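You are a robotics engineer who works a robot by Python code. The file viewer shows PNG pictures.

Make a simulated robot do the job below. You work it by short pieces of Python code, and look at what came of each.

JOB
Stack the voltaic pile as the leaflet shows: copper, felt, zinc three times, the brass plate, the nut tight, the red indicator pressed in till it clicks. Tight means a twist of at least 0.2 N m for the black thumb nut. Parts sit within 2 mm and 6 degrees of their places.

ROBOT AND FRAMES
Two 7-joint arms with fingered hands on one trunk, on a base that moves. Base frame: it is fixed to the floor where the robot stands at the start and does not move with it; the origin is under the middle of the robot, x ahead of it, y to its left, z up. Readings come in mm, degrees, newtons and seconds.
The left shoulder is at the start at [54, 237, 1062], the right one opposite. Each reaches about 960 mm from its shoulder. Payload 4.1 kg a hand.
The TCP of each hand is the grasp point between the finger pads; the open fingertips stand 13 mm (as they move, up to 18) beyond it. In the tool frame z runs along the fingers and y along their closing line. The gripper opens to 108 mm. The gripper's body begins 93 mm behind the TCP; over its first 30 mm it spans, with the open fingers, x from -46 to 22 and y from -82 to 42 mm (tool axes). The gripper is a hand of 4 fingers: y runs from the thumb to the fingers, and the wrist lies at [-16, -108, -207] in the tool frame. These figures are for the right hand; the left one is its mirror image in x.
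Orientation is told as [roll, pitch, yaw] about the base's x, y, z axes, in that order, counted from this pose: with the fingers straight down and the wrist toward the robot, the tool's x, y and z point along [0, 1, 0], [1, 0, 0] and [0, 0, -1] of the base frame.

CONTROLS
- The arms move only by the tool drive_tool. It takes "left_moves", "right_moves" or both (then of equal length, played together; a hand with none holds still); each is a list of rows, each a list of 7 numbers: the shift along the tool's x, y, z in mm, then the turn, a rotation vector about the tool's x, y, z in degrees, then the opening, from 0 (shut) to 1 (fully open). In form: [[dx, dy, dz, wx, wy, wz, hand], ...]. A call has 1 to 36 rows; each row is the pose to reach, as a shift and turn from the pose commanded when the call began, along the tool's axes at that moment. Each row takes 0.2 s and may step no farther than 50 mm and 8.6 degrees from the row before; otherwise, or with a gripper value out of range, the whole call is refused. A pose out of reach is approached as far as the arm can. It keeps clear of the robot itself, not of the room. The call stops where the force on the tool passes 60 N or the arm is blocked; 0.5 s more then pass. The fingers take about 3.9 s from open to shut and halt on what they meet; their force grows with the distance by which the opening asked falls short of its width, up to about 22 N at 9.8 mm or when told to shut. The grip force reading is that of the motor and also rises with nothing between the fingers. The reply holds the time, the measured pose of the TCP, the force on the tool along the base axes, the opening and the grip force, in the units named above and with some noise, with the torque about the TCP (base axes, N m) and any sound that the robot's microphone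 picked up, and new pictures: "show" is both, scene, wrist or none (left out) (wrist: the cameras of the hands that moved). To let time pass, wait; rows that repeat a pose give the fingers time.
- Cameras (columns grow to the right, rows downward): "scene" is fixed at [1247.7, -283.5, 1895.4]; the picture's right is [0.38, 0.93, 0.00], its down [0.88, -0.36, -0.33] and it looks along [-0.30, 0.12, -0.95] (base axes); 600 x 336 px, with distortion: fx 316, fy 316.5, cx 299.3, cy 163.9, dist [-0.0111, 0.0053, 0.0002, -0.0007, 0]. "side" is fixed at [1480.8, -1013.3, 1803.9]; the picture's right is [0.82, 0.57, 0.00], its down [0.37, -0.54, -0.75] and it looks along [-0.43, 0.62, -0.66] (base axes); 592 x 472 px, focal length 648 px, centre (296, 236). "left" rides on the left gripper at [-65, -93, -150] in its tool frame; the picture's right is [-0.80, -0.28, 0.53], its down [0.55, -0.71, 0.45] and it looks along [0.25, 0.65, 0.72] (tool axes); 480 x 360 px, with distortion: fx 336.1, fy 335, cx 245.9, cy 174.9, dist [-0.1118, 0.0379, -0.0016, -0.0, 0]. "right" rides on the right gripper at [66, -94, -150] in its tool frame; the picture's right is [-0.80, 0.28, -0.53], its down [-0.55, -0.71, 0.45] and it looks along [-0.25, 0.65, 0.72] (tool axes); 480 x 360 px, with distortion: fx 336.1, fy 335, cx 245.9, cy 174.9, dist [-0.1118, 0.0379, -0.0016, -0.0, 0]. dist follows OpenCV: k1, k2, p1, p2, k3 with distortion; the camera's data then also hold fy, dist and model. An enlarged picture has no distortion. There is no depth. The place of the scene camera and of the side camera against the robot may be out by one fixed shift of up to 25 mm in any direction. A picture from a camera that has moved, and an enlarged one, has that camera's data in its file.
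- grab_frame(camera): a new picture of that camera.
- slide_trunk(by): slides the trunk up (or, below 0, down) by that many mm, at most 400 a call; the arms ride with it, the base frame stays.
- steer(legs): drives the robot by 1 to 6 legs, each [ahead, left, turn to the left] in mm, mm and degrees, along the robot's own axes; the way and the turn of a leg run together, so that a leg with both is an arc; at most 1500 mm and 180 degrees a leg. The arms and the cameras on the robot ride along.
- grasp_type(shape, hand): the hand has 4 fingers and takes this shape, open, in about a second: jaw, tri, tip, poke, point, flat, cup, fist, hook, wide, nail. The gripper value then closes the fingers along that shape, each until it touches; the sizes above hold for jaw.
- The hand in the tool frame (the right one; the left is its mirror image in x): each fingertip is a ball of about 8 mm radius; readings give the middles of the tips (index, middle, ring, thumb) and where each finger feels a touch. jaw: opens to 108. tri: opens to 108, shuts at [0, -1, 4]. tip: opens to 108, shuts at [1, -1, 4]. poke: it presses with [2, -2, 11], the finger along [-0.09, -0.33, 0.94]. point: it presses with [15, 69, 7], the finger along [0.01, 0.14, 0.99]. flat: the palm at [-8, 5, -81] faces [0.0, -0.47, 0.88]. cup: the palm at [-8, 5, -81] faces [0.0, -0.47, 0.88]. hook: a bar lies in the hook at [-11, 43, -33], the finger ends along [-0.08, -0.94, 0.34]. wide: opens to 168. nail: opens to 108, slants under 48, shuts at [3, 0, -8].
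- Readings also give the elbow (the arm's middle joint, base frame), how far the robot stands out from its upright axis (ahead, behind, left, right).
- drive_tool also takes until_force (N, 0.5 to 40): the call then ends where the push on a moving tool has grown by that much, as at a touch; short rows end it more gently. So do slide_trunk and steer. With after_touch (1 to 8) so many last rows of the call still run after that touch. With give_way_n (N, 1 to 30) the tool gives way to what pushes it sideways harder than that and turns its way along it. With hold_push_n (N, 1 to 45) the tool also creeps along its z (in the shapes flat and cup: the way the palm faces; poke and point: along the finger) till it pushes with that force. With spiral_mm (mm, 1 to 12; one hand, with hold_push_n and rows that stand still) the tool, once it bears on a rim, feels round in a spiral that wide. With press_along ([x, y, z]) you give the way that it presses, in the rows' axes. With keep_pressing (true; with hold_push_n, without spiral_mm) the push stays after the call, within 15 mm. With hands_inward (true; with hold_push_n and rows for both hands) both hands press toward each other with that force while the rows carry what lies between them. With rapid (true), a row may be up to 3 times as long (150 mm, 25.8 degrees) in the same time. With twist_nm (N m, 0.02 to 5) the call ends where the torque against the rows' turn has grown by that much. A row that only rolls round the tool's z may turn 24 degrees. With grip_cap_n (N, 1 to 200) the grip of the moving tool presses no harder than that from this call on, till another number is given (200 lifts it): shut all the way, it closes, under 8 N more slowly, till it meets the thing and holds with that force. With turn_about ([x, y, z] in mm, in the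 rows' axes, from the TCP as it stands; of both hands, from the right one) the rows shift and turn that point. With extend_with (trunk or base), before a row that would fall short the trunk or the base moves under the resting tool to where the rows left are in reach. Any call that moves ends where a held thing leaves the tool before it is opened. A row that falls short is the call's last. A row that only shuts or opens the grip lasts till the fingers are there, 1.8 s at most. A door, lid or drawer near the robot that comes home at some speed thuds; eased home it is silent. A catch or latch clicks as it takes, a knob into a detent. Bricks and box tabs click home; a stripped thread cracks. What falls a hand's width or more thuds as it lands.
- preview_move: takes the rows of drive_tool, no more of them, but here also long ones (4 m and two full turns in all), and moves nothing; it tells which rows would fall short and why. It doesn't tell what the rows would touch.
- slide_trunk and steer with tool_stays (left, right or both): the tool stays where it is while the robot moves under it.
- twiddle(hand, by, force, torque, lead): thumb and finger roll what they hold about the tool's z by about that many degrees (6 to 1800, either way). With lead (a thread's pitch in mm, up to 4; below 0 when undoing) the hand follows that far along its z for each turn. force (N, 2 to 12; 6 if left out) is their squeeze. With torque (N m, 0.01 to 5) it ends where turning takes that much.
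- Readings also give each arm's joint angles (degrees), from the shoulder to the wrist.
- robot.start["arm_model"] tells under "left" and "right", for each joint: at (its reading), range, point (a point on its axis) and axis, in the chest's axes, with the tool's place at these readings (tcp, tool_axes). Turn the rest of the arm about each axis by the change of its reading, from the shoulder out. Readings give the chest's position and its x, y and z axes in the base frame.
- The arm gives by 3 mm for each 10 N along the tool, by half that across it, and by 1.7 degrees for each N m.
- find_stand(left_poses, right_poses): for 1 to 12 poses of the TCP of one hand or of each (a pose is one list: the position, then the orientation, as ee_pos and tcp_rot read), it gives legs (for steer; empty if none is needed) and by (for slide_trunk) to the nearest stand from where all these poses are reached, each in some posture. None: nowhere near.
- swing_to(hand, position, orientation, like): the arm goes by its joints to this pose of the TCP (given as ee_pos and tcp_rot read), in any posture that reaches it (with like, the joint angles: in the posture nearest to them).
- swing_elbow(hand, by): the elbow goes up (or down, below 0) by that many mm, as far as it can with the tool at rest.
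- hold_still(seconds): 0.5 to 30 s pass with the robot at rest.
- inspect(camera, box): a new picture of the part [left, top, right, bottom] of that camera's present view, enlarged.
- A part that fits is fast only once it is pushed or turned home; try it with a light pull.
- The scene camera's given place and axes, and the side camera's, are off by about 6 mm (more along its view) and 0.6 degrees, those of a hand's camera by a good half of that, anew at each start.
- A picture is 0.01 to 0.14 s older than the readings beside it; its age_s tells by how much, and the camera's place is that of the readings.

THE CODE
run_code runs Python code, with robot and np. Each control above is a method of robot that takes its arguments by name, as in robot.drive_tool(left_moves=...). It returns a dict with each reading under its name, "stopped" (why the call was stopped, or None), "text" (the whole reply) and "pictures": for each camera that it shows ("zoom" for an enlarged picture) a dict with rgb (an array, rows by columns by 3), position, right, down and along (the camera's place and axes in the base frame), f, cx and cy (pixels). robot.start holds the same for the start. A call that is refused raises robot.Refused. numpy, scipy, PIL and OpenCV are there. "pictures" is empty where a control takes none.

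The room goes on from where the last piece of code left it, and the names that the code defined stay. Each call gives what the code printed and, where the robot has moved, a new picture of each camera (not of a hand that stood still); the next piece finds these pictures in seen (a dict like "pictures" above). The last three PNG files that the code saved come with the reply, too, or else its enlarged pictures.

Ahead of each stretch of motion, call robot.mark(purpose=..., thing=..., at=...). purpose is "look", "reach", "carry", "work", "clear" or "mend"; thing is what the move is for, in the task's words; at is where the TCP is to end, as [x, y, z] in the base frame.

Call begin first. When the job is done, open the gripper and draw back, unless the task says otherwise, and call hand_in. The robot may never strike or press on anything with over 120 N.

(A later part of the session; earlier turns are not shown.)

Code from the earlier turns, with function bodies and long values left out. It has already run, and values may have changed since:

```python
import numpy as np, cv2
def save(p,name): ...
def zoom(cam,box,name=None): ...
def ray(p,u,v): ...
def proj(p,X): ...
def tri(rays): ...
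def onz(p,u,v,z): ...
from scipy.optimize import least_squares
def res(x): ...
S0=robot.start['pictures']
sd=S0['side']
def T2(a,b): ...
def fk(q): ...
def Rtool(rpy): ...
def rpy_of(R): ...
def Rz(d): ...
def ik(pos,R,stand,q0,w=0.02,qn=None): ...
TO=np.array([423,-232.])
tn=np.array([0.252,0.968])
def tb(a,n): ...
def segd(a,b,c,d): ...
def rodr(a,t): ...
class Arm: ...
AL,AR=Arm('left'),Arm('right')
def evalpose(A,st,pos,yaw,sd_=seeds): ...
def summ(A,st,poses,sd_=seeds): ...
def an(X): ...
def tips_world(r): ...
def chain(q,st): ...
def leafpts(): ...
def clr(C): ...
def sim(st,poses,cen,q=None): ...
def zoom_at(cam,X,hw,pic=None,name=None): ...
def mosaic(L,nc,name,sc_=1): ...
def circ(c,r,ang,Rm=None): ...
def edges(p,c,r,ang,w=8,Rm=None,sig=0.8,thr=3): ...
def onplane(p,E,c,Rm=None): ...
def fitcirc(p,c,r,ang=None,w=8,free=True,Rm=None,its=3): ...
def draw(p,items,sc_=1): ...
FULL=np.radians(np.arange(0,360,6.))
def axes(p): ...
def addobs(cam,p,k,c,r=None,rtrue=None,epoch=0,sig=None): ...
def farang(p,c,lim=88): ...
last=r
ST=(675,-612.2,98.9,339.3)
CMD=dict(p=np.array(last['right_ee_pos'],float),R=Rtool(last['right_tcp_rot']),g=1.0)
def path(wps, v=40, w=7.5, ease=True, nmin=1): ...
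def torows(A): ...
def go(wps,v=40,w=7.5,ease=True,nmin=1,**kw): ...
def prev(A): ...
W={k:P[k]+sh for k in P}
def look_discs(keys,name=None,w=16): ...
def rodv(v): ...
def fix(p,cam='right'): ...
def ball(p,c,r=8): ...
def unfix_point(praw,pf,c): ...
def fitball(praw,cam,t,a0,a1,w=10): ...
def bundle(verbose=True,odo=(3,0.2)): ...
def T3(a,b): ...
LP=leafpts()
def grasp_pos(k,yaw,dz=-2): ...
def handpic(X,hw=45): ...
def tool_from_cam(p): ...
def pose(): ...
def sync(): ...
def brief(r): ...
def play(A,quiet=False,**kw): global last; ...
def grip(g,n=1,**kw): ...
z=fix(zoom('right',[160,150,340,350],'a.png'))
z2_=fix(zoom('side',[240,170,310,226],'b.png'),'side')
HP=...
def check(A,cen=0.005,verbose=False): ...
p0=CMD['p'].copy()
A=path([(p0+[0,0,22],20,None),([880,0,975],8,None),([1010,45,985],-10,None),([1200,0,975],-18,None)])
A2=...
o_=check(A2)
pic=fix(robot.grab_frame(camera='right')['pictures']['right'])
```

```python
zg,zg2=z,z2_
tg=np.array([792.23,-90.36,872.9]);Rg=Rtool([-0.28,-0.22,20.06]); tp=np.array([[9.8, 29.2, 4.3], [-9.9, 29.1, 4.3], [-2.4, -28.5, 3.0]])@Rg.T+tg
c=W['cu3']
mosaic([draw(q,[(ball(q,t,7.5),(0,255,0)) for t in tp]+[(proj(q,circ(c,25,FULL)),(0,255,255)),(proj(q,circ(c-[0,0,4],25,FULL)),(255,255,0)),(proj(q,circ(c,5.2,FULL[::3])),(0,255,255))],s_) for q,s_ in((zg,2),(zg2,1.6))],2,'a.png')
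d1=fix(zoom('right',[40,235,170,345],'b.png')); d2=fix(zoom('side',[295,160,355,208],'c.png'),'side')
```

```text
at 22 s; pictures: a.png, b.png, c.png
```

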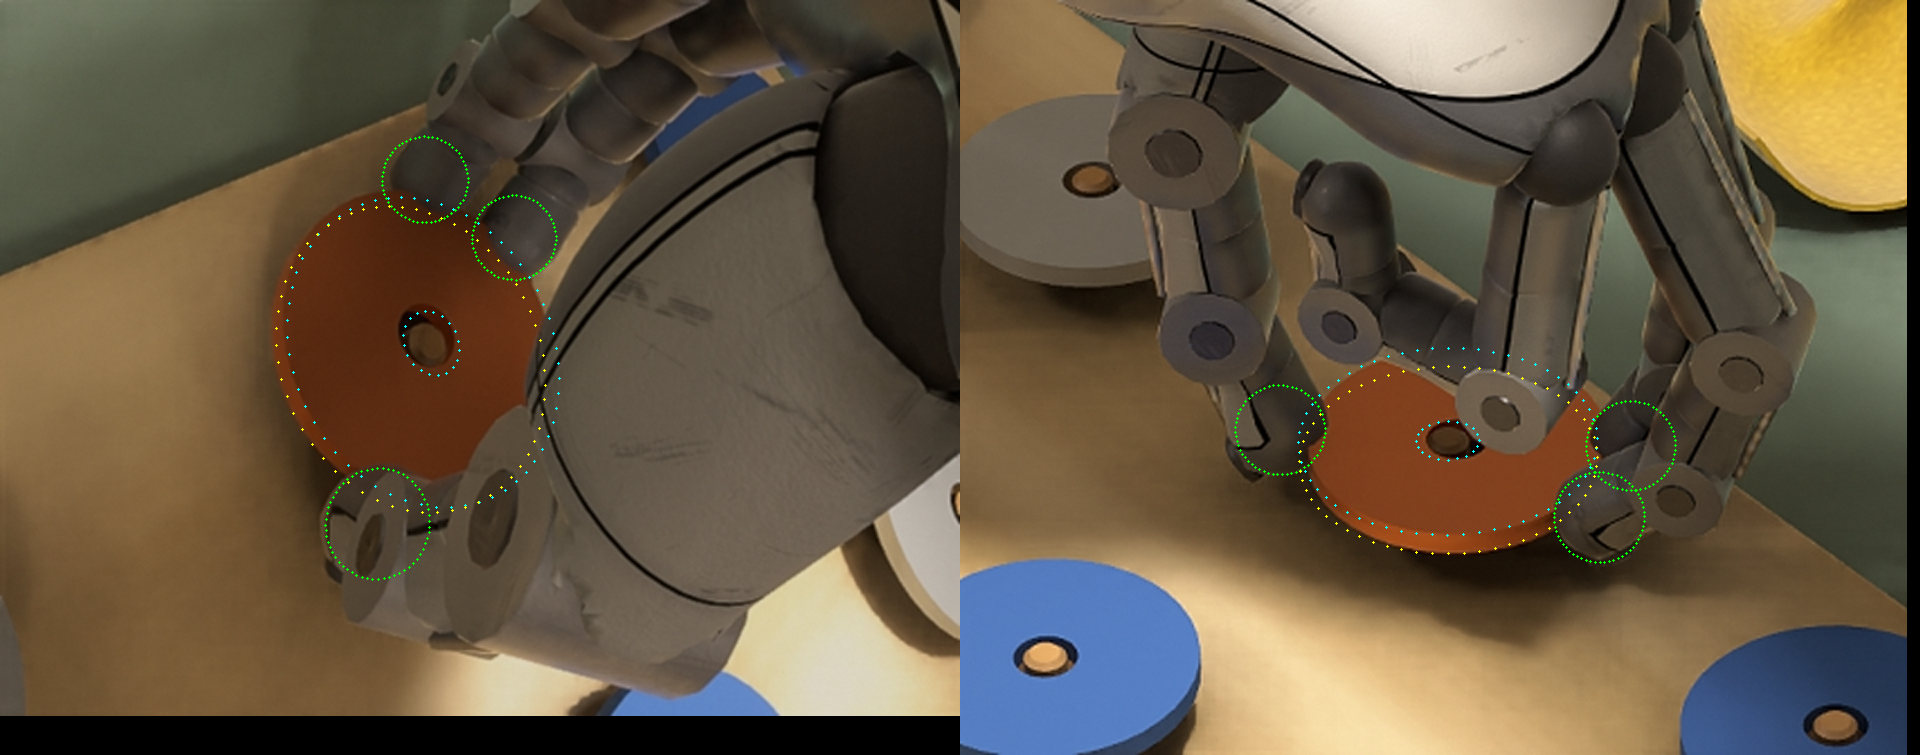

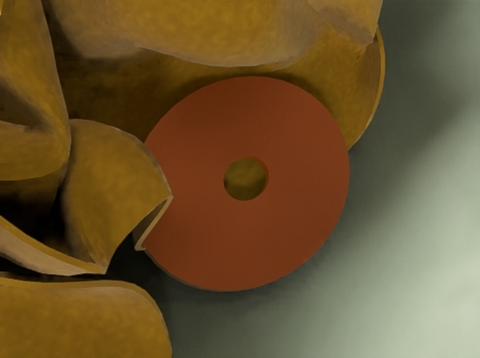

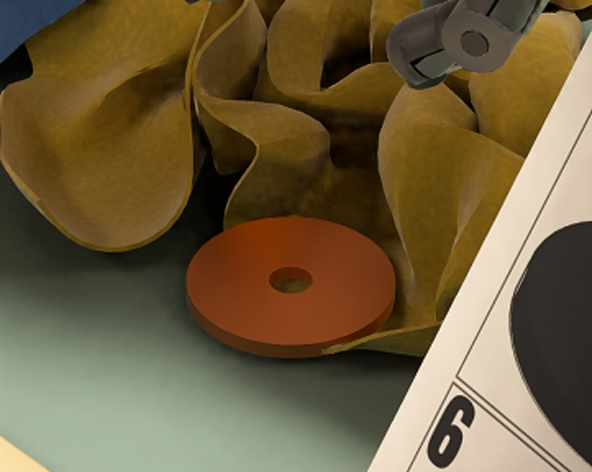

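```python
Xd,e=tri([ray(d1,246,178.5),ray(d2,290.5,280)]); print(Xd,e)
def fit5(views,c,tilt=(0,0),its=3,w=6,zprior=None,tprior=None):
    # views: list of (pic, [(radius, dz, angles)])
    x=np.r_[c,tilt].astype(float)
    for it in range(its):
        Rm=rodv([x[3],x[4],0]); D=[]
        for p,L in views:
            for rad,dz,ang in L:
                E=edges(p,x[:3]+Rm[:,2]*dz,rad,np.radians(ang),max(2.5,w/(1+it)),Rm)
                if len(E): D.append((p['position'],np.array([ray(p,u,v)[1] for u,v in E]),rad,dz))
        def f(y):
            n=rodv([y[3],y[4],0])[:,2]; r=[]
            for o,d,rad,dz in D:
                cc=y[:3]+n*dz; X=o+d*(((cc-o)@n)/(d@n))[:,None]; r+=list(np.linalg.norm(X-cc,axis=1)-rad)
            if zprior: r.append((y[2]-zprior[0])/zprior[1]*0.1)
            if tprior: r+=list(y[3:]/tprior*0.1)
            return np.array(r)
        s_=least_squares(f,x,loss='cauchy',f_scale=0.12); x=s_.x
    return x,int((abs(s_.fun)<0.2).sum()),len(s_.fun)
def drawdisc(p,x,sc_=1,rad=25,th=4,rh=5.2):
    Rm=rodv([x[3],x[4],0]); return draw(p,[(proj(p,circ(x[:3],rad,FULL,Rm)),(0,255,0)),(proj(p,circ(x[:3]-th*Rm[:,2],rad,FULL[::2],Rm)),(255,255,0)),(proj(p,circ(x[:3],rh,FULL[::3],Rm)),(0,255,0))],sc_)
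al=np.arange(0,360,4.)
x,n,N=fit5([(d1,[(25,0,np.arange(-150,70,3.)),(5.2,0,al[::2])]),(d2,[(25,0,np.arange(35,215,3.)),(5.2,0,al[::2])])],Xd); print(x,n,N); xd=x
xg,n,N=fit5([(zg,[(25,0,np.arange(50,95,2.)),(25,0,np.arange(-35,-15,2.)),(25,-4,np.arange(100,175,3.)),(5.2,0,al[::2])]),(zg2,[(25,0,np.arange(150,185,2.)),(25,-4,np.arange(225,340,3.)),(25,0,np.arange(240,335,3.)),(5.2,0,np.arange(120,330,8.))])],W['cu3']+[1.3,1.2,0.3]); print(xg,n,N,'in tool',Rg.T@(xg[:3]-tg),Rg.T@rodv([xg[3],xg[4],0])[:,2])
mosaic([drawdisc(d1,xd,1.5),drawdisc(d2,xd,1.2),drawdisc(zg,xg,1.5),drawdisc(zg2,xg,1.2)],2,'a.png')
print(np.round(A[:8,:3]))
print(last['text'])
```

```text
[842.74  31.47 856.61] [1.3, 1.3]
[841.68  30.64 856.61   4.42  -4.66] 129 177
[793.2  -89.13 871.28  -0.42   0.52] 208 218 in tool [0.83 1.33 1.62] [-0.    0.01 -1.  ]
[[792. -90. 884.]
 [795. -86. 912.]
 [814. -64. 938.]
 [837. -37. 957.]
 [864. -12. 971.]
 [897.   9. 978.]
 [932.  26. 981.]
 [970.  39. 984.]]
t: 21.7
left_ee_pos: [467.9, -569.9, 693.3]
left_tcp_rot: [-23.5, 41.0, 129.3]
left_ft_force: [-0.3, 0.1, 0.8]
left_wrist_torque: [-0.01, 0.0, -0.01]
left_width: 107.6
left_finger_force: 0.1
left_shape: jaw
left_fingertips: [[-8.7, 60.9, 3.9], [10.5, 62.5, 3.8], [28.1, 61.1, -0.2], [6.8, -60.0, 2.2]]
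left_joint angles: [-47.4, 7.5, -14.1, 106.3, 21.3, -52.5, 35.8]
left_elbow: [458.4, -853.2, 1119.8]
right_ee_pos: [871.9, -1.7, 975.3]
right_tcp_rot: [0.0, 0.7, 8.7]
right_ft_force: [0.5, 0.2, 0.3]
right_wrist_torque: [-0.03, 0.05, -0.01]
right_width: 35.8
right_finger_force: 0.1
right_shape: tri
right_fingertips: [[8.9, 26.3, 5.4], [-10.7, 26.3, 3.5], [-27.3, -7.9, -59.4], [-2.7, -27.2, 3.1]]
right_joint angles: [69.2, 48.7, -88.6, 87.6, -117.6, 96.2, -32.0]
right_elbow: [1039.3, -141.7, 1346.0]
right joints allow a turn about the tool's z of: [230.0, -190.0]
trunk travel left (down, up): [-902.0, 38.0]
robot x, y, heading: [671.9, -615.1, 98.9]
stands out: [662.0, 289.0, 350.0, 519.0]
chest position: [673.7, -609.6, 1395.2]
chest axes: [[-0.155, 0.9879, -0.0019], [-0.9879, -0.155, 0.0012], [0.0009, 0.002, 1.0]]
stopped in row 7 (right hand): the held thing left the tool; the commanded pose is now the measured one
at 22 s; pictures: a.png
```

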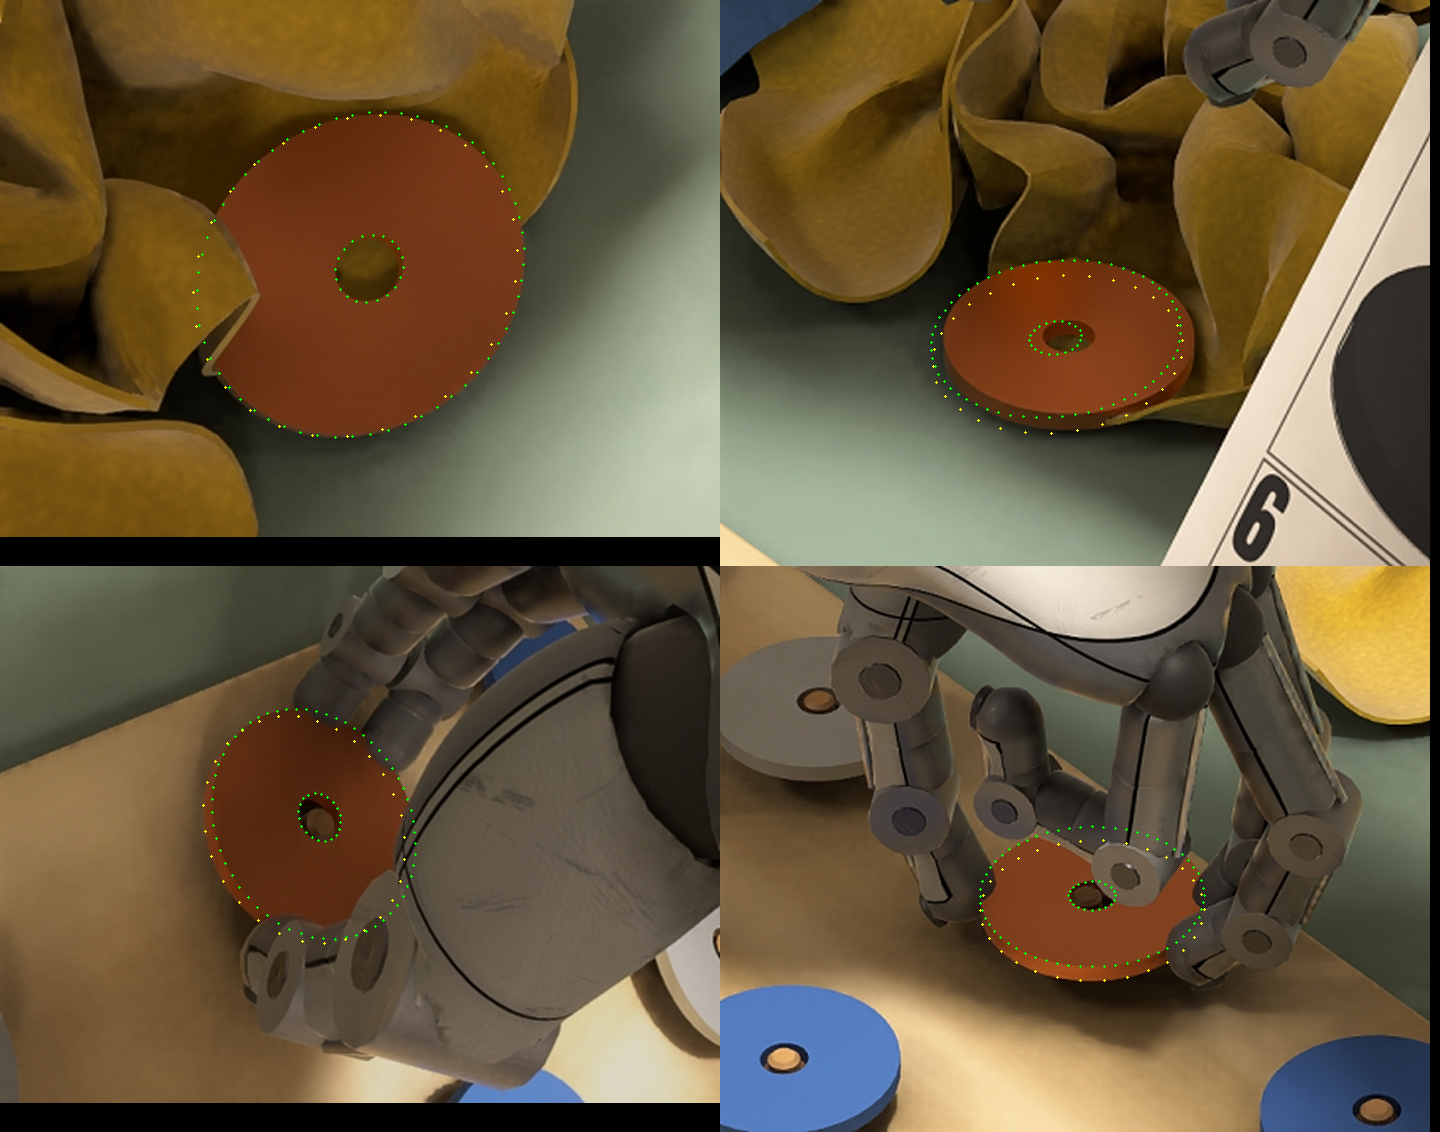

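```python
xs,n,N=fit5([(d2,[(25,0,np.arange(35,215,3.)),(25,0,np.arange(225,380,3.)),(5.2,0,al[::2])])],onz(d2,290.5,280,856)); print('side',xs,n,N)
xh,n,N=fit5([(d1,[(25,0,np.arange(-150,70,3.)),(5.2,0,al[::2])])],onz(d1,246,178.5,856),tprior=0.1); print('hand',xh,n,N)
print(pose()[0],rpy_of(pose()[1]), 'side on z',[onz(d2,*proj(d2,xs[:3])[0],z_) for z_ in(854,856,858)])
# other known things in this hand view
p=handpic(W['plat'],42); pf=fix(p); c,r_,E,m=fitcirc(pf,W['plat'],20,w=8); print('plat',c-W['plat'],r_,len(E))
p=handpic(W['fe3'],42); pf=fix(p); c,r_,E,m=fitcirc(pf,W['fe3'],5.2,w=12); print('fe3',c-W['fe3'],r_,len(E))
# top-down view of the spot
def ortho(p,c,half=70,s_=5):
    g=np.arange(-half,half,1/s_); X,Y=np.meshgrid(g,-g); uv=proj(p,np.stack([X.ravel()+c[0],Y.ravel()+c[1],0*X.ravel()+c[2]],1)).astype(np.float32)
    return cv2.remap(p['rgb'],uv[:,0].reshape(X.shape),uv[:,1].reshape(X.shape),cv2.INTER_CUBIC)
q1=fix(zoom('right',[0,190,230,360])); q2=fix(zoom('side',[280,140,370,212]),'side')
mosaic([ortho(q1,xs[:3]),cv2.resize(q2['rgb'],None,fx=1.4,fy=1.4)],2,'a.png')
a_=S0['side']['rgb'][110:210,255:370]; b_=robot.grab_frame(camera='side')['pictures']['side']['rgb'][110:210,255:370]; mosaic([a_,b_],2,'b.png',5)
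```

```text
side [844.46  31.08 858.     0.74  -0.68] 155 157
hand [841.74  30.78 856.71   0.09  -0.72] 119 121
[871.11  -4.87 974.94] [-0.13  0.56  8.71] side on z [array([841.72,  35.54, 854.  ]), array([843.09,  33.31, 856.  ]), array([844.45,  31.09, 858.  ])]
plat [-0.29 -2.89  0.  ] 20.131873418590608 68
fe3 [ 0.05 -1.04  0.  ] 5.286279981688085 38
at 22 s; pictures: a.png, b.png
```

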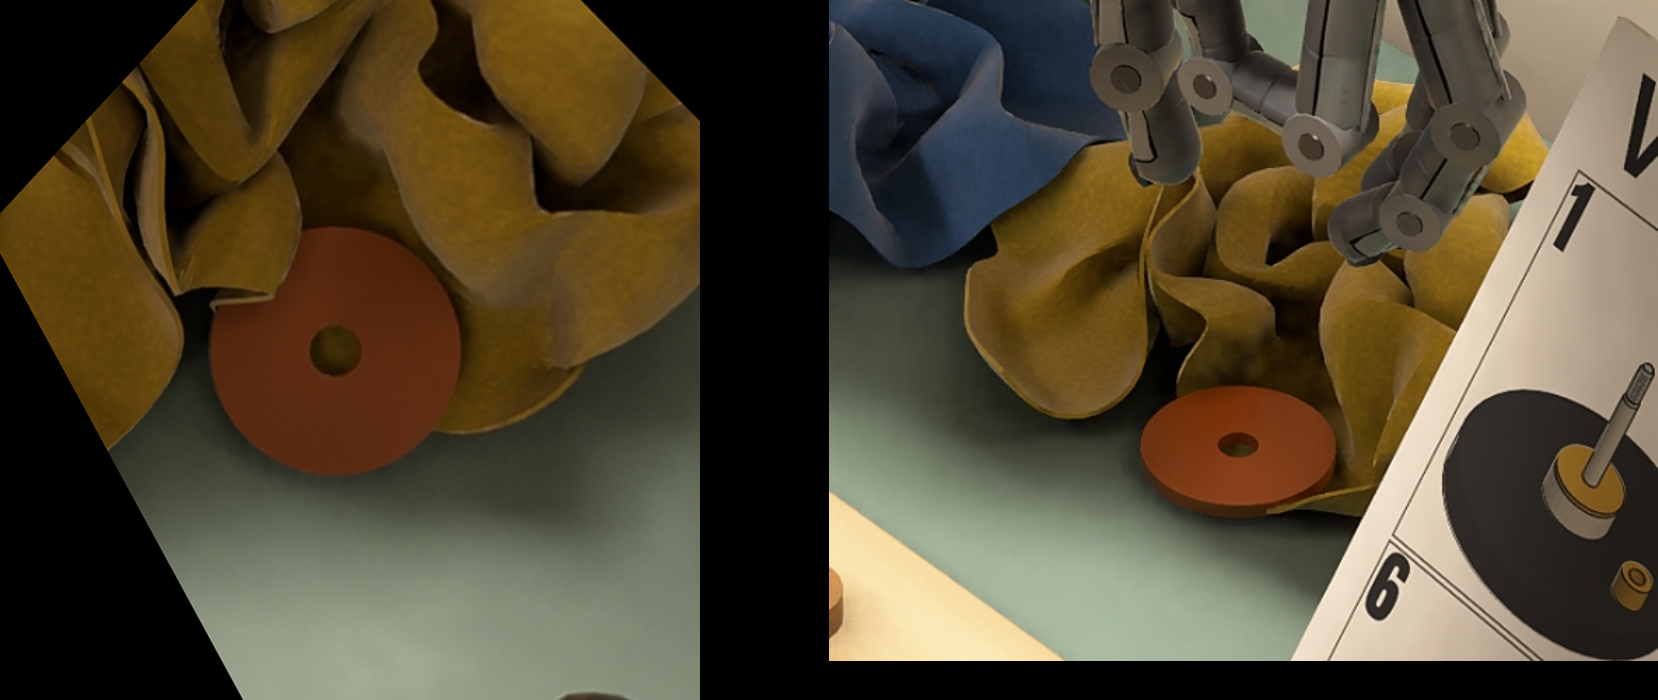

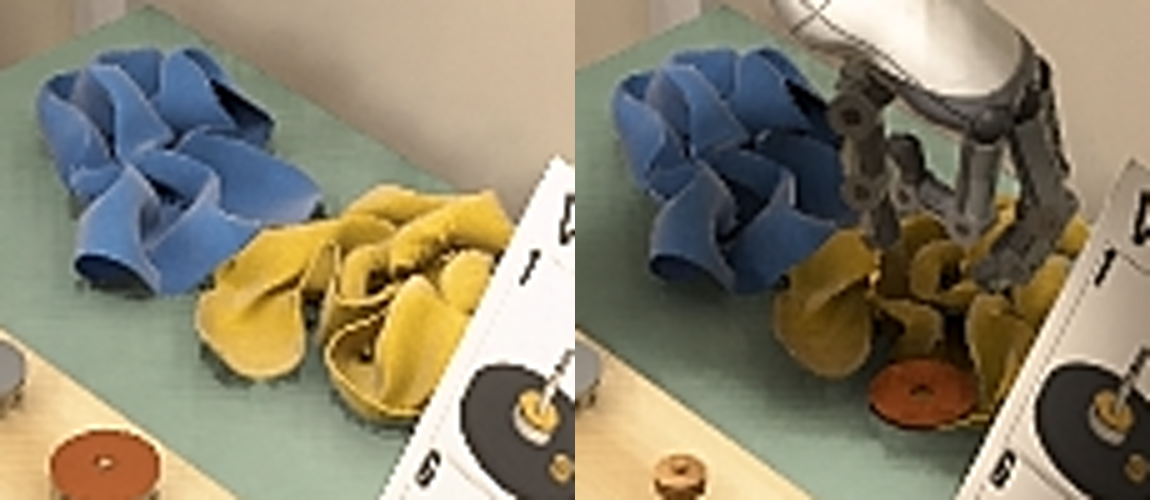

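```python
YAW=-14.0
sync(); CMD['g']=0.35
g=grasp_pos('cu2',YAW)
A=path([([740,-105,950],-8,0.58),(g+[0,0,28],YAW,0.58)]); check(A,verbose=True); prev(A)
robot.mark(purpose='reach',thing='copper disc',at=[float(v) for v in g])
r=play(A)
def meas_disc(X,yaw,name='a.png',w=16,held=False,tprior=0.15):
    p=handpic(X,72); pf=fix(p); t,R=tool_from_cam(p)
    c,r_,E,m=fitcirc(pf,X,5.2,w=w,free=False,its=4)
    if held: L=[(25,0,yaw+np.arange(38,75,1.5)),(25,0,yaw+np.arange(-62,-40,1.5)),(25,-4,yaw+np.arange(85,158,1.5)),(5.2,0,al)]
    else: L=[(25,0,yaw+np.arange(-70,72,2.)),(25,-4,yaw+np.arange(90,200,2.)),(5.2,0,al[::2])]
    x,n,N=fit5([(pf,L)],c,w=8,its=4,tprior=None if held else tprior)
    nt=R.T@rodv([x[3],x[4],0])[:,2]
    print('disc',x,'%d/%d'%(n,N),'top in tool',R.T@(x[:3]-t),'tilt in tool',np.degrees(nt[:2]))
    if name: save(drawdisc(pf,x,1.5),name)
    return x,t,R
x,t,R=meas_disc(W['cu2'],YAW); print(x[:3]-W['cu2'])
```

```text
[863. -11. 975.   8.] [ 76. 156. 161.  74.   0.] [  69.   48.  -88.   88. -117.   97.  -30.]
[842. -28. 974.   5.] [ 96. 173. 177.  76.   0.] [  69.   45.  -88.   88. -115.  100.  -25.]
[813. -50. 970.   1.] [115. 180. 200.  79.   0.] [  68.   41.  -87.   88. -113.  103.  -18.]
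[784. -72. 963.  -3.] [136. 175. 222.  82.   0.] [  67.   37.  -86.   87. -112.  105.  -12.]
[755. -94. 955.  -6.] [162. 168. 232.  85.   0.] [  66.   33.  -86.   86. -110.  107.   -6.]
[ 727. -114.  944.   -9.] [187. 161. 241.  88.   0.] [  65.   28.  -85.   84. -109.  108.   -1.]
[ 701. -133.  925.  -12.] [209. 156. 254.  91.   0.] [  64.   24.  -85.   80. -109.  108.    3.]
[ 684. -145.  908.  -13.] [221. 157. 265.  92.   0.] [  62.   21.  -86.   77. -109.  107.    5.]
[ 678. -149.  901.  -14.] [225. 159. 270.  93.   0.] [  62.   19.  -86.   76. -109.  106.    6.]
rows 9 hand-leaf 76 arm-axis-leaf 156 wall 161 end sw 93 e 0.2
every row is in reach
right fingertips at the last pose, as now bent (base frame): [[705.0, -144.0, 896.0], [700.0, -162.0, 897.0], [664.0, -171.0, 961.0], [651.0, -142.0, 898.0]]
t 25.0 pos [ 679.03 -147.41  900.85] [  0.2    0.13 -13.87] err [ 1.06  1.58 -0.41] F [-0.1, -0.3, -0.1] T [0.0, 0.0, 0.02] w 61.3 ff 0.1 stopped None
   q [  69.   19.  -97.   76. -100.   98.    8.] sw 81 clr [214, 200, 200, 418, 301] tips [[9.3, 38.0, 5.8], [-9.1, 39.2, 4.7], [-3.9, -39.3, 3.2]]
disc [ 678.09 -149.82  871.69    0.05   -0.02] 169/170 top in tool [-2.67 -0.26 29.15] tilt in tool [ 0.15 -0.14]
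[-0.31 -0.1  -0.07]
at 25 s; pictures: scene, right, side, a.png
```

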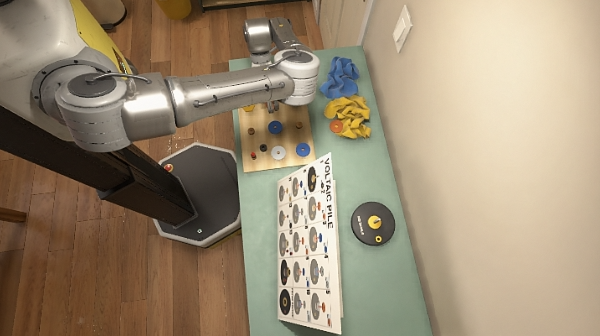

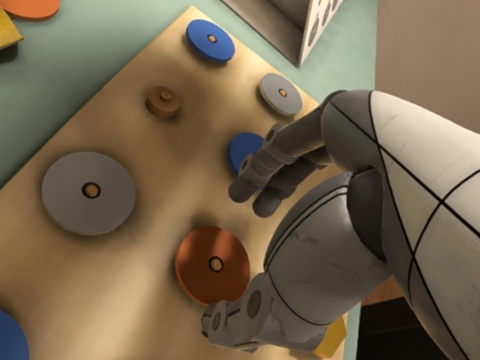

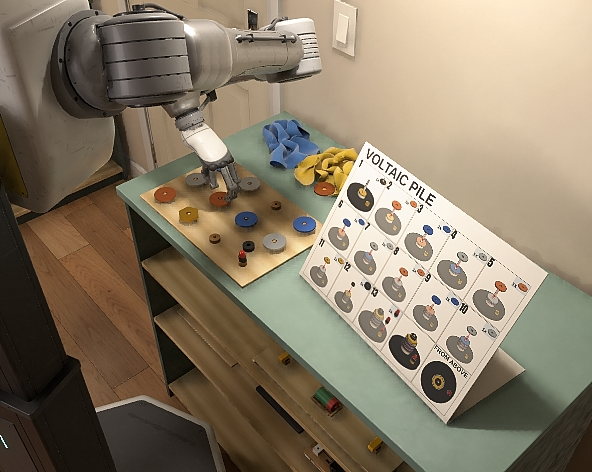

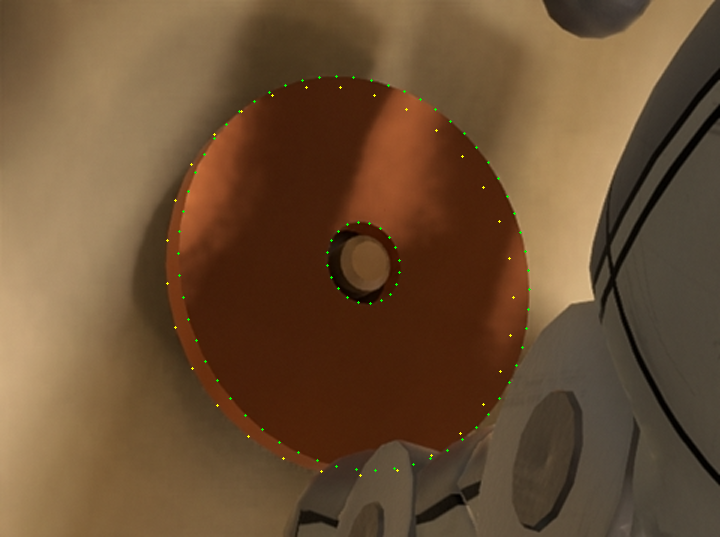

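```python
TOFF=np.array([-1.3,0.4,1.8])
g=x[:3]-Rtool([0,0,YAW])@TOFF
r=go([(g,YAW,0.56)],v=14)
x0,t,R=meas_disc(x[:3],YAW,None)
r=grip(0.38,grip_cap_n=4)
x1,t,R=meas_disc(x0[:3],YAW,'a.png',held=True)
sdf=fix(sd,'side')
z2_=fix(zoom_at('side',x1[:3],28,sdf,'b.png'),'side')
```

```text
t 26.1 pos [ 677.17 -148.6   873.56] [ -0.18  -0.09 -14.39] err [-0.85 -0.14  0.07] F [-0.4, -0.5, 0.2] T [0.04, 0.02, -0.02] w 61.8 ff 0.2 stopped None
   q [  67.   17.  -98.   72. -101.   96.    6.] sw 81 clr [210, 194, 194, 416, 300] tips [[9.3, 38.0, 5.8], [-8.9, 37.4, 4.3], [-3.9, -39.3, 3.2]]
disc [ 681.94 -152.97  863.68   -3.74   -2.05] 111/140 top in tool [-3.02  5.69  9.9 ] tilt in tool [ 2.93 -2.81]
t 27.4 pos [ 677.29 -148.57  873.5 ] [ -0.16  -0.07 -14.41] err [ 0.11  0.03 -0.06] F [1.0, -0.4, 0.0] T [-0.03, -0.02, 0.06] w 43.9 ff 3.4 stopped None
   q [  67.   17.  -98.   72. -101.   96.    6.] sw 81 clr [210, 194, 194, 415, 300] tips [[9.8, 28.4, 4.5], [-10.5, 29.6, 4.9], [-2.7, -30.6, 3.0]]
    {'right_mean force': [0.12, -0.06, 0.13], 'right_touch': [[6.5, 23.0, 4.3], [-6.5, 22.9, 4.9], None, [-1.0, -24.1, 2.6]]}
disc [ 681.13 -152.26  864.5    -2.07   -3.85] 115/145 top in tool [-2.59  4.63  9.01] tilt in tool [ 0.88 -4.17]
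at 27 s; pictures: scene, right, side, a.png, b.png
```

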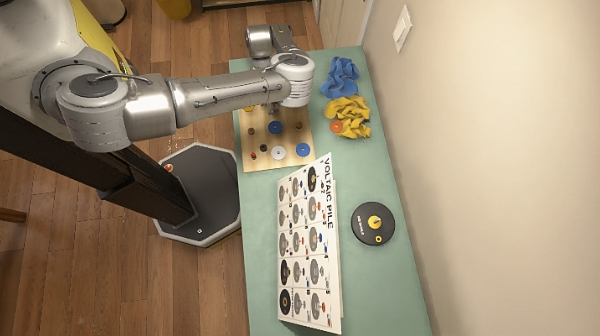

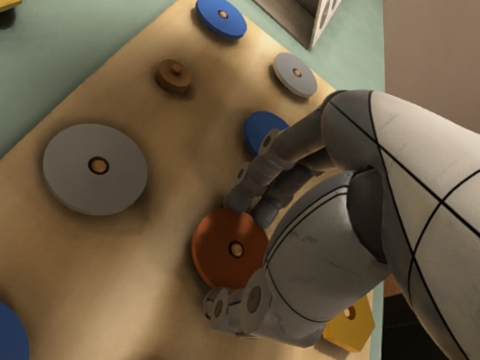

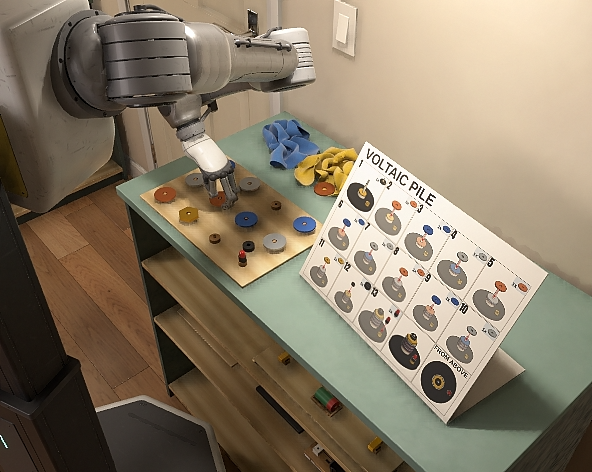

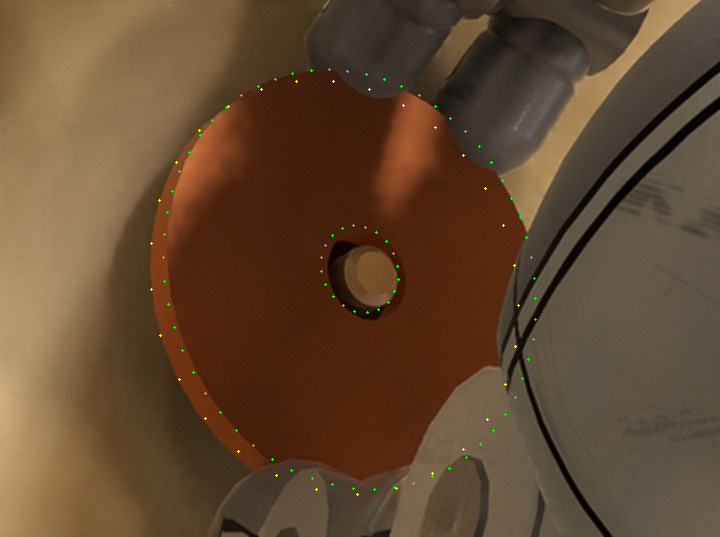

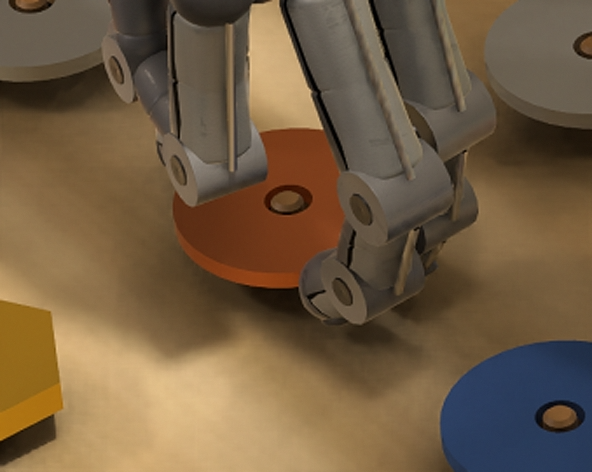

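```python
def meas_held(T=None,name='a.png',w=9,show=False,zs=2.0,extra=None):
    global HELD
    t,R=pose(); T=HELD if T is None else T; yaw=rpy_of(R)[2]; X=t+R@T
    p=handpic(X,62); pf=fix(p)
    L=[(25,0,yaw+np.arange(42,80,1.5)),(25,0,yaw+np.arange(-52,-32,1.5)),(25,0,yaw+np.arange(0,7,1.5)),(25,-4,yaw+np.arange(90,146,1.5)),(25,0,yaw+np.arange(100,146,1.5)),(5.2,0,al)]
    x,n,N=fit5([(pf,[l for i,l in enumerate(L) if i!=4])],X,w=w,its=3,zprior=(X[2],0.05),tprior=0.1)
    x,n,N=fit5([(pf,L)]+(extra or []),x[:3],x[3:],w=4,its=3,zprior=(X[2],zs))
    nt=R.T@rodv([x[3],x[4],0])[:,2]; HELD=R.T@(x[:3]-t)
    o=R.T@(pf['position']-t); h2=o+(HELD-o)*(1.8-o[2])/(HELD[2]-o[2])
    print('held',x,'%d/%d'%(n,N),'top in tool',HELD,'(at z=1.8:',h2[:2],') tilt',np.degrees(nt[:2]))
    im=drawdisc(pf,x,1.5)
    if show:
        for a_ in range(0,360,20):
            u,v=proj(pf,circ(x[:3],25,np.radians([yaw+a_])))[0]*1.5; cv2.putText(im,str(a_),(int(u),int(v)),0,0.4,(255,255,255))
    if name: save(im,name)
    return x,pf
x1,pf=meas_held(np.array([-0.9,0.8,1.8]),show=True)
```

```text
held [ 677.33 -149.39  871.66    0.88    0.05] 189/196 top in tool [-0.77  0.24  1.84] (at z=1.8: [-0.75  0.22] ) tilt [-1.    0.33]
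at 27 s; pictures: a.png
```

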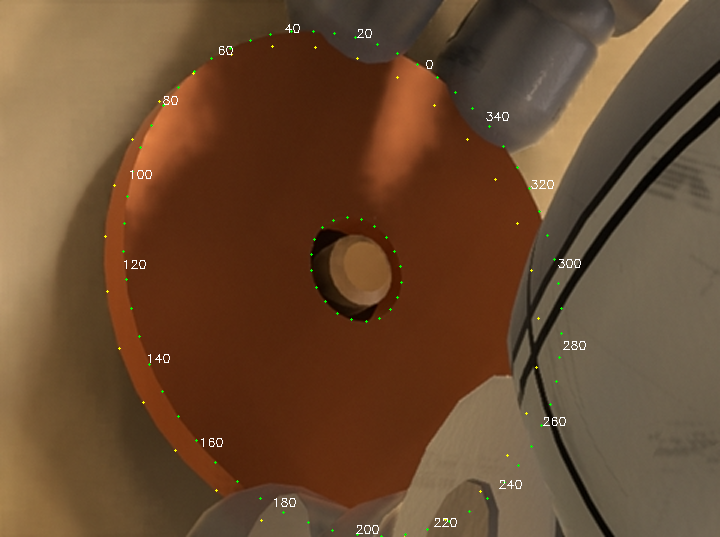

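```python
def meas_held(T=None,name='a.png',w=9,zs=2.0,extra=None,rh=5.2):
    global HELD
    t,R=pose(); T=HELD if T is None else T; yaw=rpy_of(R)[2]; X=t+R@T
    p=handpic(X,66); pf=fix(p)
    L=[(25,0,yaw+np.arange(44,82,1.5)),(25,0,yaw+np.arange(-47,-32,1.)),(25,0,yaw+np.arange(-3,7,1.)),(25,-4,yaw+np.arange(90,168,1.5)),(25,0,yaw+np.arange(105,168,1.5)),(rh,0,al)]
    x,n,N=fit5([(pf,[l for i,l in enumerate(L) if i!=4])],X,w=w,its=3,zprior=(X[2],0.05),tprior=0.1)
    x,n,N=fit5([(pf,L)]+(extra or []),x[:3],x[3:],w=4,its=3,zprior=(X[2],zs))
    nt=R.T@rodv([x[3],x[4],0])[:,2]; HELD=R.T@(x[:3]-t)
    o=R.T@(pf['position']-t); h2=o+(HELD-o)*(1.8-o[2])/(HELD[2]-o[2])
    print('held',x,'%d/%d'%(n,N),'top in tool',HELD,'(at z=1.8:',h2[:2],') tilt',np.degrees(nt[:2]))
    if name: save(drawdisc(pf,x,1.5),name)
    return x,pf
x1,pf=meas_held(name=None)
robot.mark(purpose='carry',thing='copper disc',at=[1201,0,888])
r=go([(CMD['p']+[0,0,3],None,None)],nmin=2)
x1,pf=meas_held()
z2_=fix(zoom_at('side',x1[:3],28,sdf,'b.png'),'side')
```

```text
held [ 677.34 -149.36  871.69    0.9     0.01] 220/225 top in tool [-0.75  0.24  1.82] (at z=1.8: [-0.74  0.24] ) tilt [-1.04  0.3 ]
t 28.3 pos [ 677.43 -148.51  876.4 ] [ -0.16  -0.07 -14.44] err [ 0.14  0.06 -0.1 ] F [0.0, -1.0, 0.1] T [0.0, 0.0, 0.02] w 44.4 ff 4.5 stopped None
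   q [  67.   18.  -98.   72. -100.   96.    6.] sw 81 clr [210, 193, 193, 415, 299] tips [[9.8, 28.4, 4.5], [-10.5, 29.6, 4.9], [-2.7, -30.6, 3.0]]
    {'right_touch': [[7.4, 23.2, 3.9], [-7.1, 23.0, 3.9], None, [-0.8, -23.6, 2.4]]}
held [ 677.39 -149.29  874.54    2.6    -0.27] 227/228 top in tool [-0.76  0.15  1.86] (at z=1.8: [-0.73  0.12] ) tilt [-2.75  0.46]
at 28 s; pictures: scene, side, a.png, b.png
```

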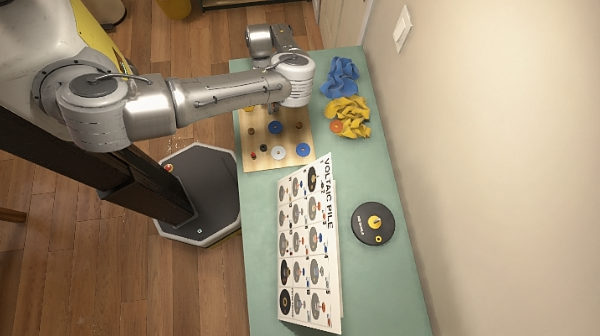

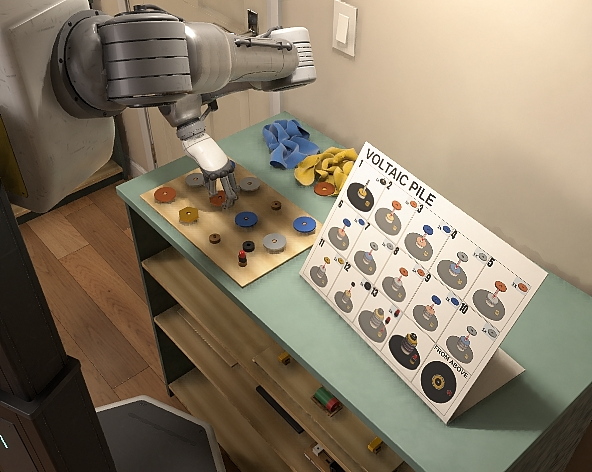

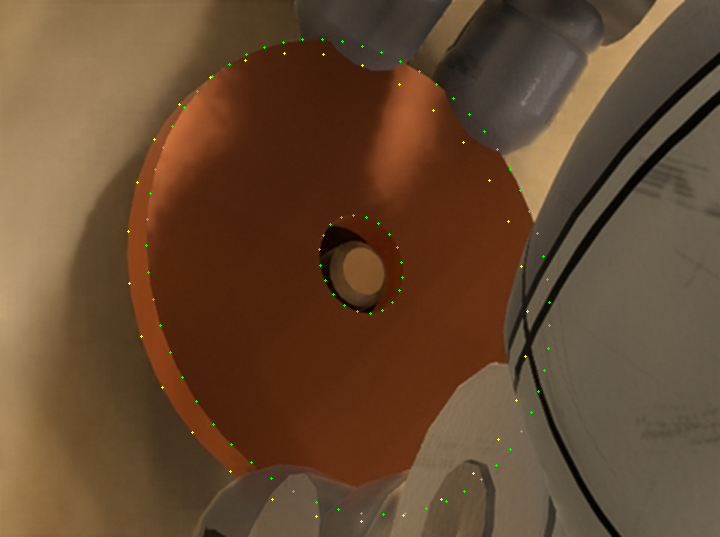

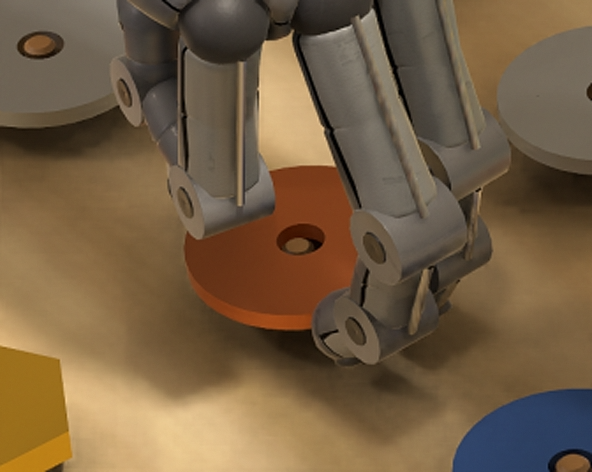

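```python
def hold(s_):
    global last
    last=robot.hold_still(seconds=s_); brief(last); sync(); return last
r=hold(1.5)
x1,pf=meas_held()
z2_=fix(zoom_at('side',x1[:3],28,sdf),'side'); save(drawdisc(z2_,x1,1.3),'b.png')
```

```text
t 29.8 pos [ 677.37 -148.8   876.41] [ -0.16  -0.08 -14.43] err [-0.06 -0.28  0.01] F [-0.4, -0.9, -0.1] T [0.0, 0.0, 0.0] w 44.2 ff 3.8 stopped None
   q [  67.   18.  -98.   72. -100.   96.    6.] sw 81 clr [210, 194, 194, 415, 299] tips [[10.3, 27.6, 5.0], [-10.5, 29.6, 4.9], [-2.7, -30.6, 3.0]]
    {'right_mean force': [0.08, -0.06, -0.56], 'right_touch': [[7.9, 23.0, 5.1], [-7.2, 23.2, 3.5], None, [-1.3, -23.8, 2.8]]}
held [ 677.32 -149.47  874.42    0.24    0.84] 219/221 top in tool [-0.66  0.11  1.99] (at z=1.8: [-0.58  0.  ] ) tilt [-0.18  0.95]
at 30 s; pictures: scene, side, a.png, b.png
```

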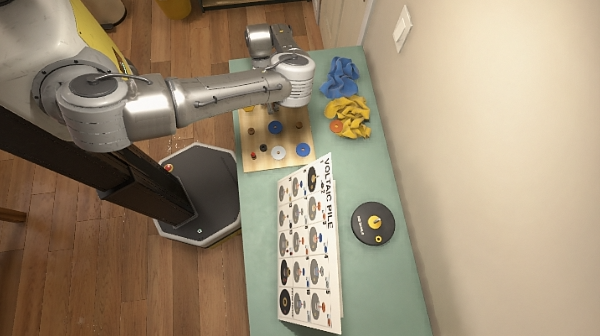

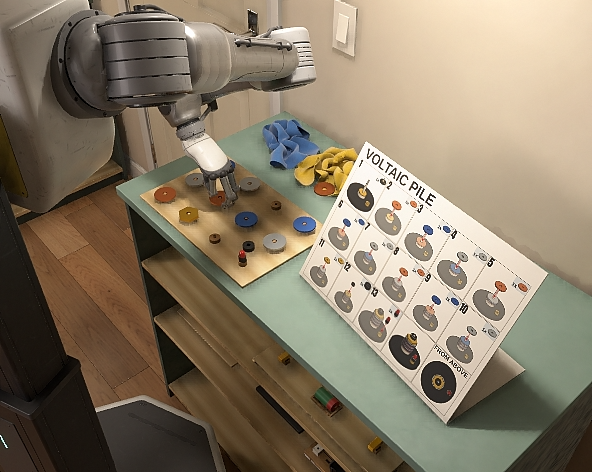

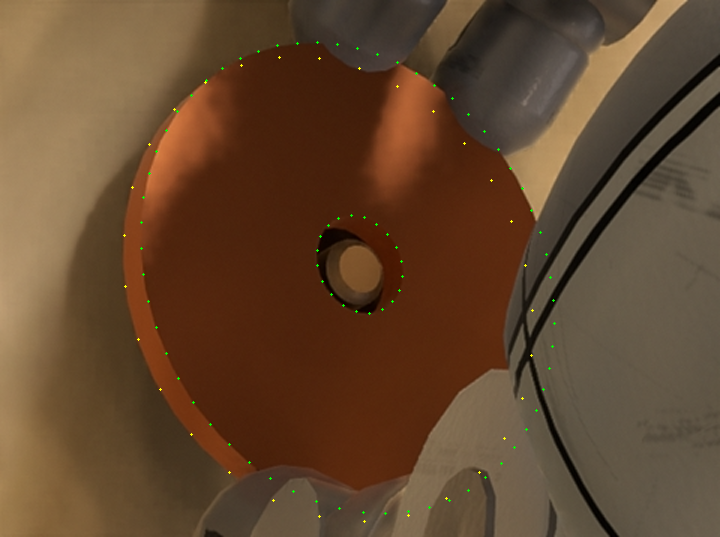

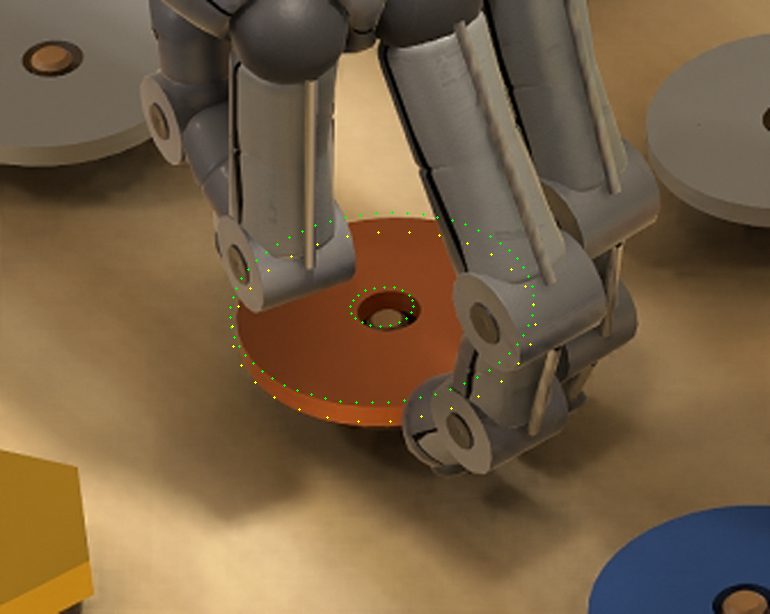

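```python
for i in range(2):
    r=hold(1.5)
    x1,pf=meas_held()
```

```text
t 31.3 pos [ 677.37 -148.8   876.41] [ -0.16  -0.07 -14.43] err [-0. -0. -0.] F [0.6, 0.4, -0.6] T [0.0, -0.01, -0.02] w 44.2 ff 4.3 stopped None
   q [  67.   18.  -98.   72. -100.   96.    6.] sw 81 clr [210, 194, 194, 415, 299] tips [[10.3, 27.6, 5.0], [-9.0, 28.9, 4.4], [-2.7, -30.6, 3.0]]
    {'right_mean force': [0.11, -0.02, -0.93], 'right_touch': [[8.3, 22.8, 5.0], [-6.8, 22.4, 4.5], None, [-0.6, -23.9, 2.6]]}
held [ 677.28 -149.46  874.42    0.19    0.84] 218/222 top in tool [-0.65  0.08  1.99] (at z=1.8: [-0.58 -0.03] ) tilt [-0.13  0.93]
t 32.8 pos [ 677.36 -148.8   876.4 ] [ -0.16  -0.07 -14.43] err [-0.01 -0.   -0.  ] F [-0.2, -0.2, -0.1] T [0.0, 0.02, 0.01] w 42.9 ff 3.7 stopped None
   q [  67.   18.  -98.   72. -100.   96.    6.] sw 81 clr [210, 194, 194, 415, 299] tips [[10.3, 27.6, 5.0], [-9.0, 28.9, 4.4], [-2.7, -30.6, 3.0]]
    {'right_mean force': [0.0, 0.24, -0.97], 'right_touch': [[8.7, 22.2, 4.7], [-7.4, 23.5, 3.9], None, [-0.8, -24.7, 3.2]]}
held [ 676.92 -149.4   874.09    1.16    0.13] 224/226 top in tool [-0.68 -0.28  2.32] (at z=1.8: [-0.47 -0.58] ) tilt [-1.25  0.48]
at 33 s; pictures: scene, side, a.png
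```

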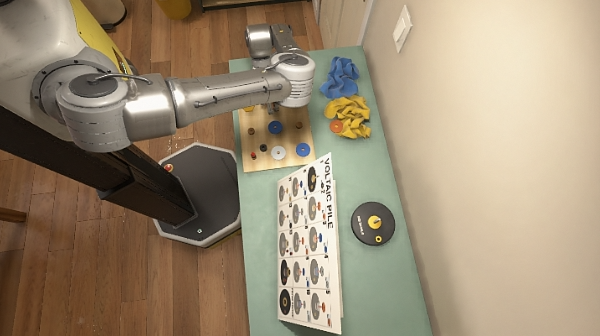

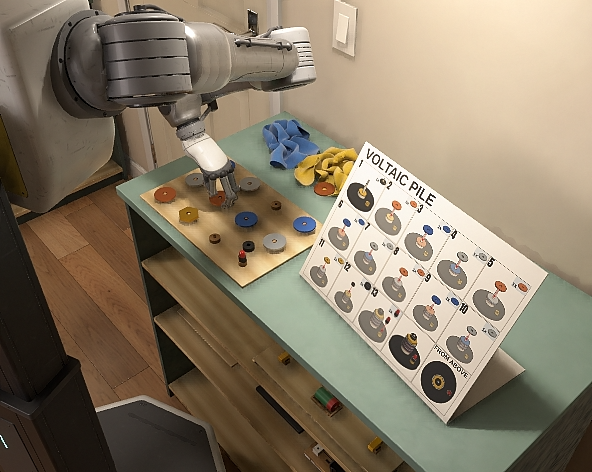

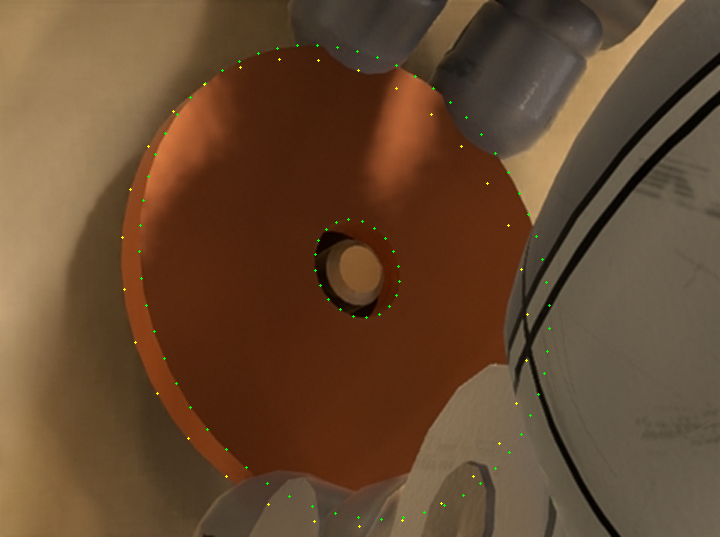

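```python
ROD=np.array([1201.4,-0.8,941.4])
def carry_path(first=16,zend=957,yaw=YAW,v=36,pre=[]):
    p0=CMD['p'].copy(); e=ROD-Rtool([0,0,yaw])@np.r_[HELD[:2],0]; e[2]=zend
    return path([(p0+[0,0,first],None,None)]+pre+[([900,3,932],-10,None),([1030,35,zend-4],-10,None),([e[0]-45,e[1]+12,zend+10],yaw,None),(e,yaw,None)],v=v)
A=carry_path(pre=[([740,-105,918],YAW,None)]); o_=check(A,verbose=True); prev(A)
```

```text
[ 677. -149.  886.  -14.] [225. 197. 263.  81.   0.] [  68.   18.  -97.   73. -100.   97.    7.]
[ 689. -141.  905.  -14.] [217. 199. 252.  80.   0.] [ 69.  21. -97.  76. -99.  98.   7.]
[ 717. -121.  914.  -14.] [197. 196. 241.  78.   0.] [ 70.  25. -97.  78. -99.  97.   4.]
[ 746. -101.  919.  -14.] [173. 193. 232.  75.   0.] [  71.   29.  -98.   79. -100.   96.    1.]
[775. -79. 922. -13.] [149. 190. 213.  73.   0.] [  71.   32.  -98.   79. -100.   95.   -3.]
[803. -57. 925. -12.] [130. 186. 187.  71.   0.] [  71.   35.  -99.   78. -101.   94.   -8.]
[831. -36. 927. -11.] [116. 181. 161.  68.   0.] [  72.   38.  -99.   76. -102.   92.  -13.]
[861. -16. 928. -10.] [ 93. 162. 136.  66.   0.] [  72.   41. -100.   75. -103.   91.  -18.]
[893.   0. 931. -10.] [ 61. 138. 113.  64.   0.] [  72.   44. -100.   74. -104.   89.  -22.]
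[926.  12. 936. -10.] [ 34. 116.  93.  62.   0.] [  72.   47. -101.   73. -104.   88.  -25.]
[960.  23. 941. -10.] [ 28. 102.  74.  61.   0.] [  71.   50. -101.   72. -105.   86.  -29.]
[994.  32. 947. -10.] [51. 96. 58. 59.  0.] [  71.   53. -101.   71. -105.   84.  -33.]
[1029.   35.  953.  -10.] [52. 98. 45. 58.  0.] [  71.   57. -102.   71. -105.   83.  -36.]
[1064.   32.  958.  -11.] [ 60. 107.  38.  56.   0.] [  70.   60. -102.   71. -105.   81.  -38.]
[1099.   26.  963.  -12.] [ 61. 115.  33.  55.   0.] [  70.   64. -102.   71. -105.   80.  -40.]
[1134.   17.  966.  -14.] [ 77. 122.  31.  54.   0.] [  69.   67. -102.   71. -105.   79.  -42.]
[1169.    9.  966.  -14.] [ 97. 127.  30.  52.   0.] [  68.   70. -103.   70. -105.   76.  -44.]
[1193.    2.  960.  -14.] [100. 129.  30.  51.   0.] [  66.   71. -103.   69. -105.   74.  -46.]
[1202.   -0.  957.  -14.] [101. 130.  30.  50.   0.] [  65.   72. -103.   69. -105.   73.  -47.]
rows 19 hand-leaf 28 arm-axis-leaf 96 wall 30 end sw 50 e 0.1
every row is in reach
right fingertips at the last pose, as now bent (base frame): [[1230.0, 7.0, 952.0], [1226.0, -13.0, 953.0], [1188.0, -21.0, 1024.0], [1170.0, 8.0, 954.0]]
at 33 s; pictures: scene, side
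```

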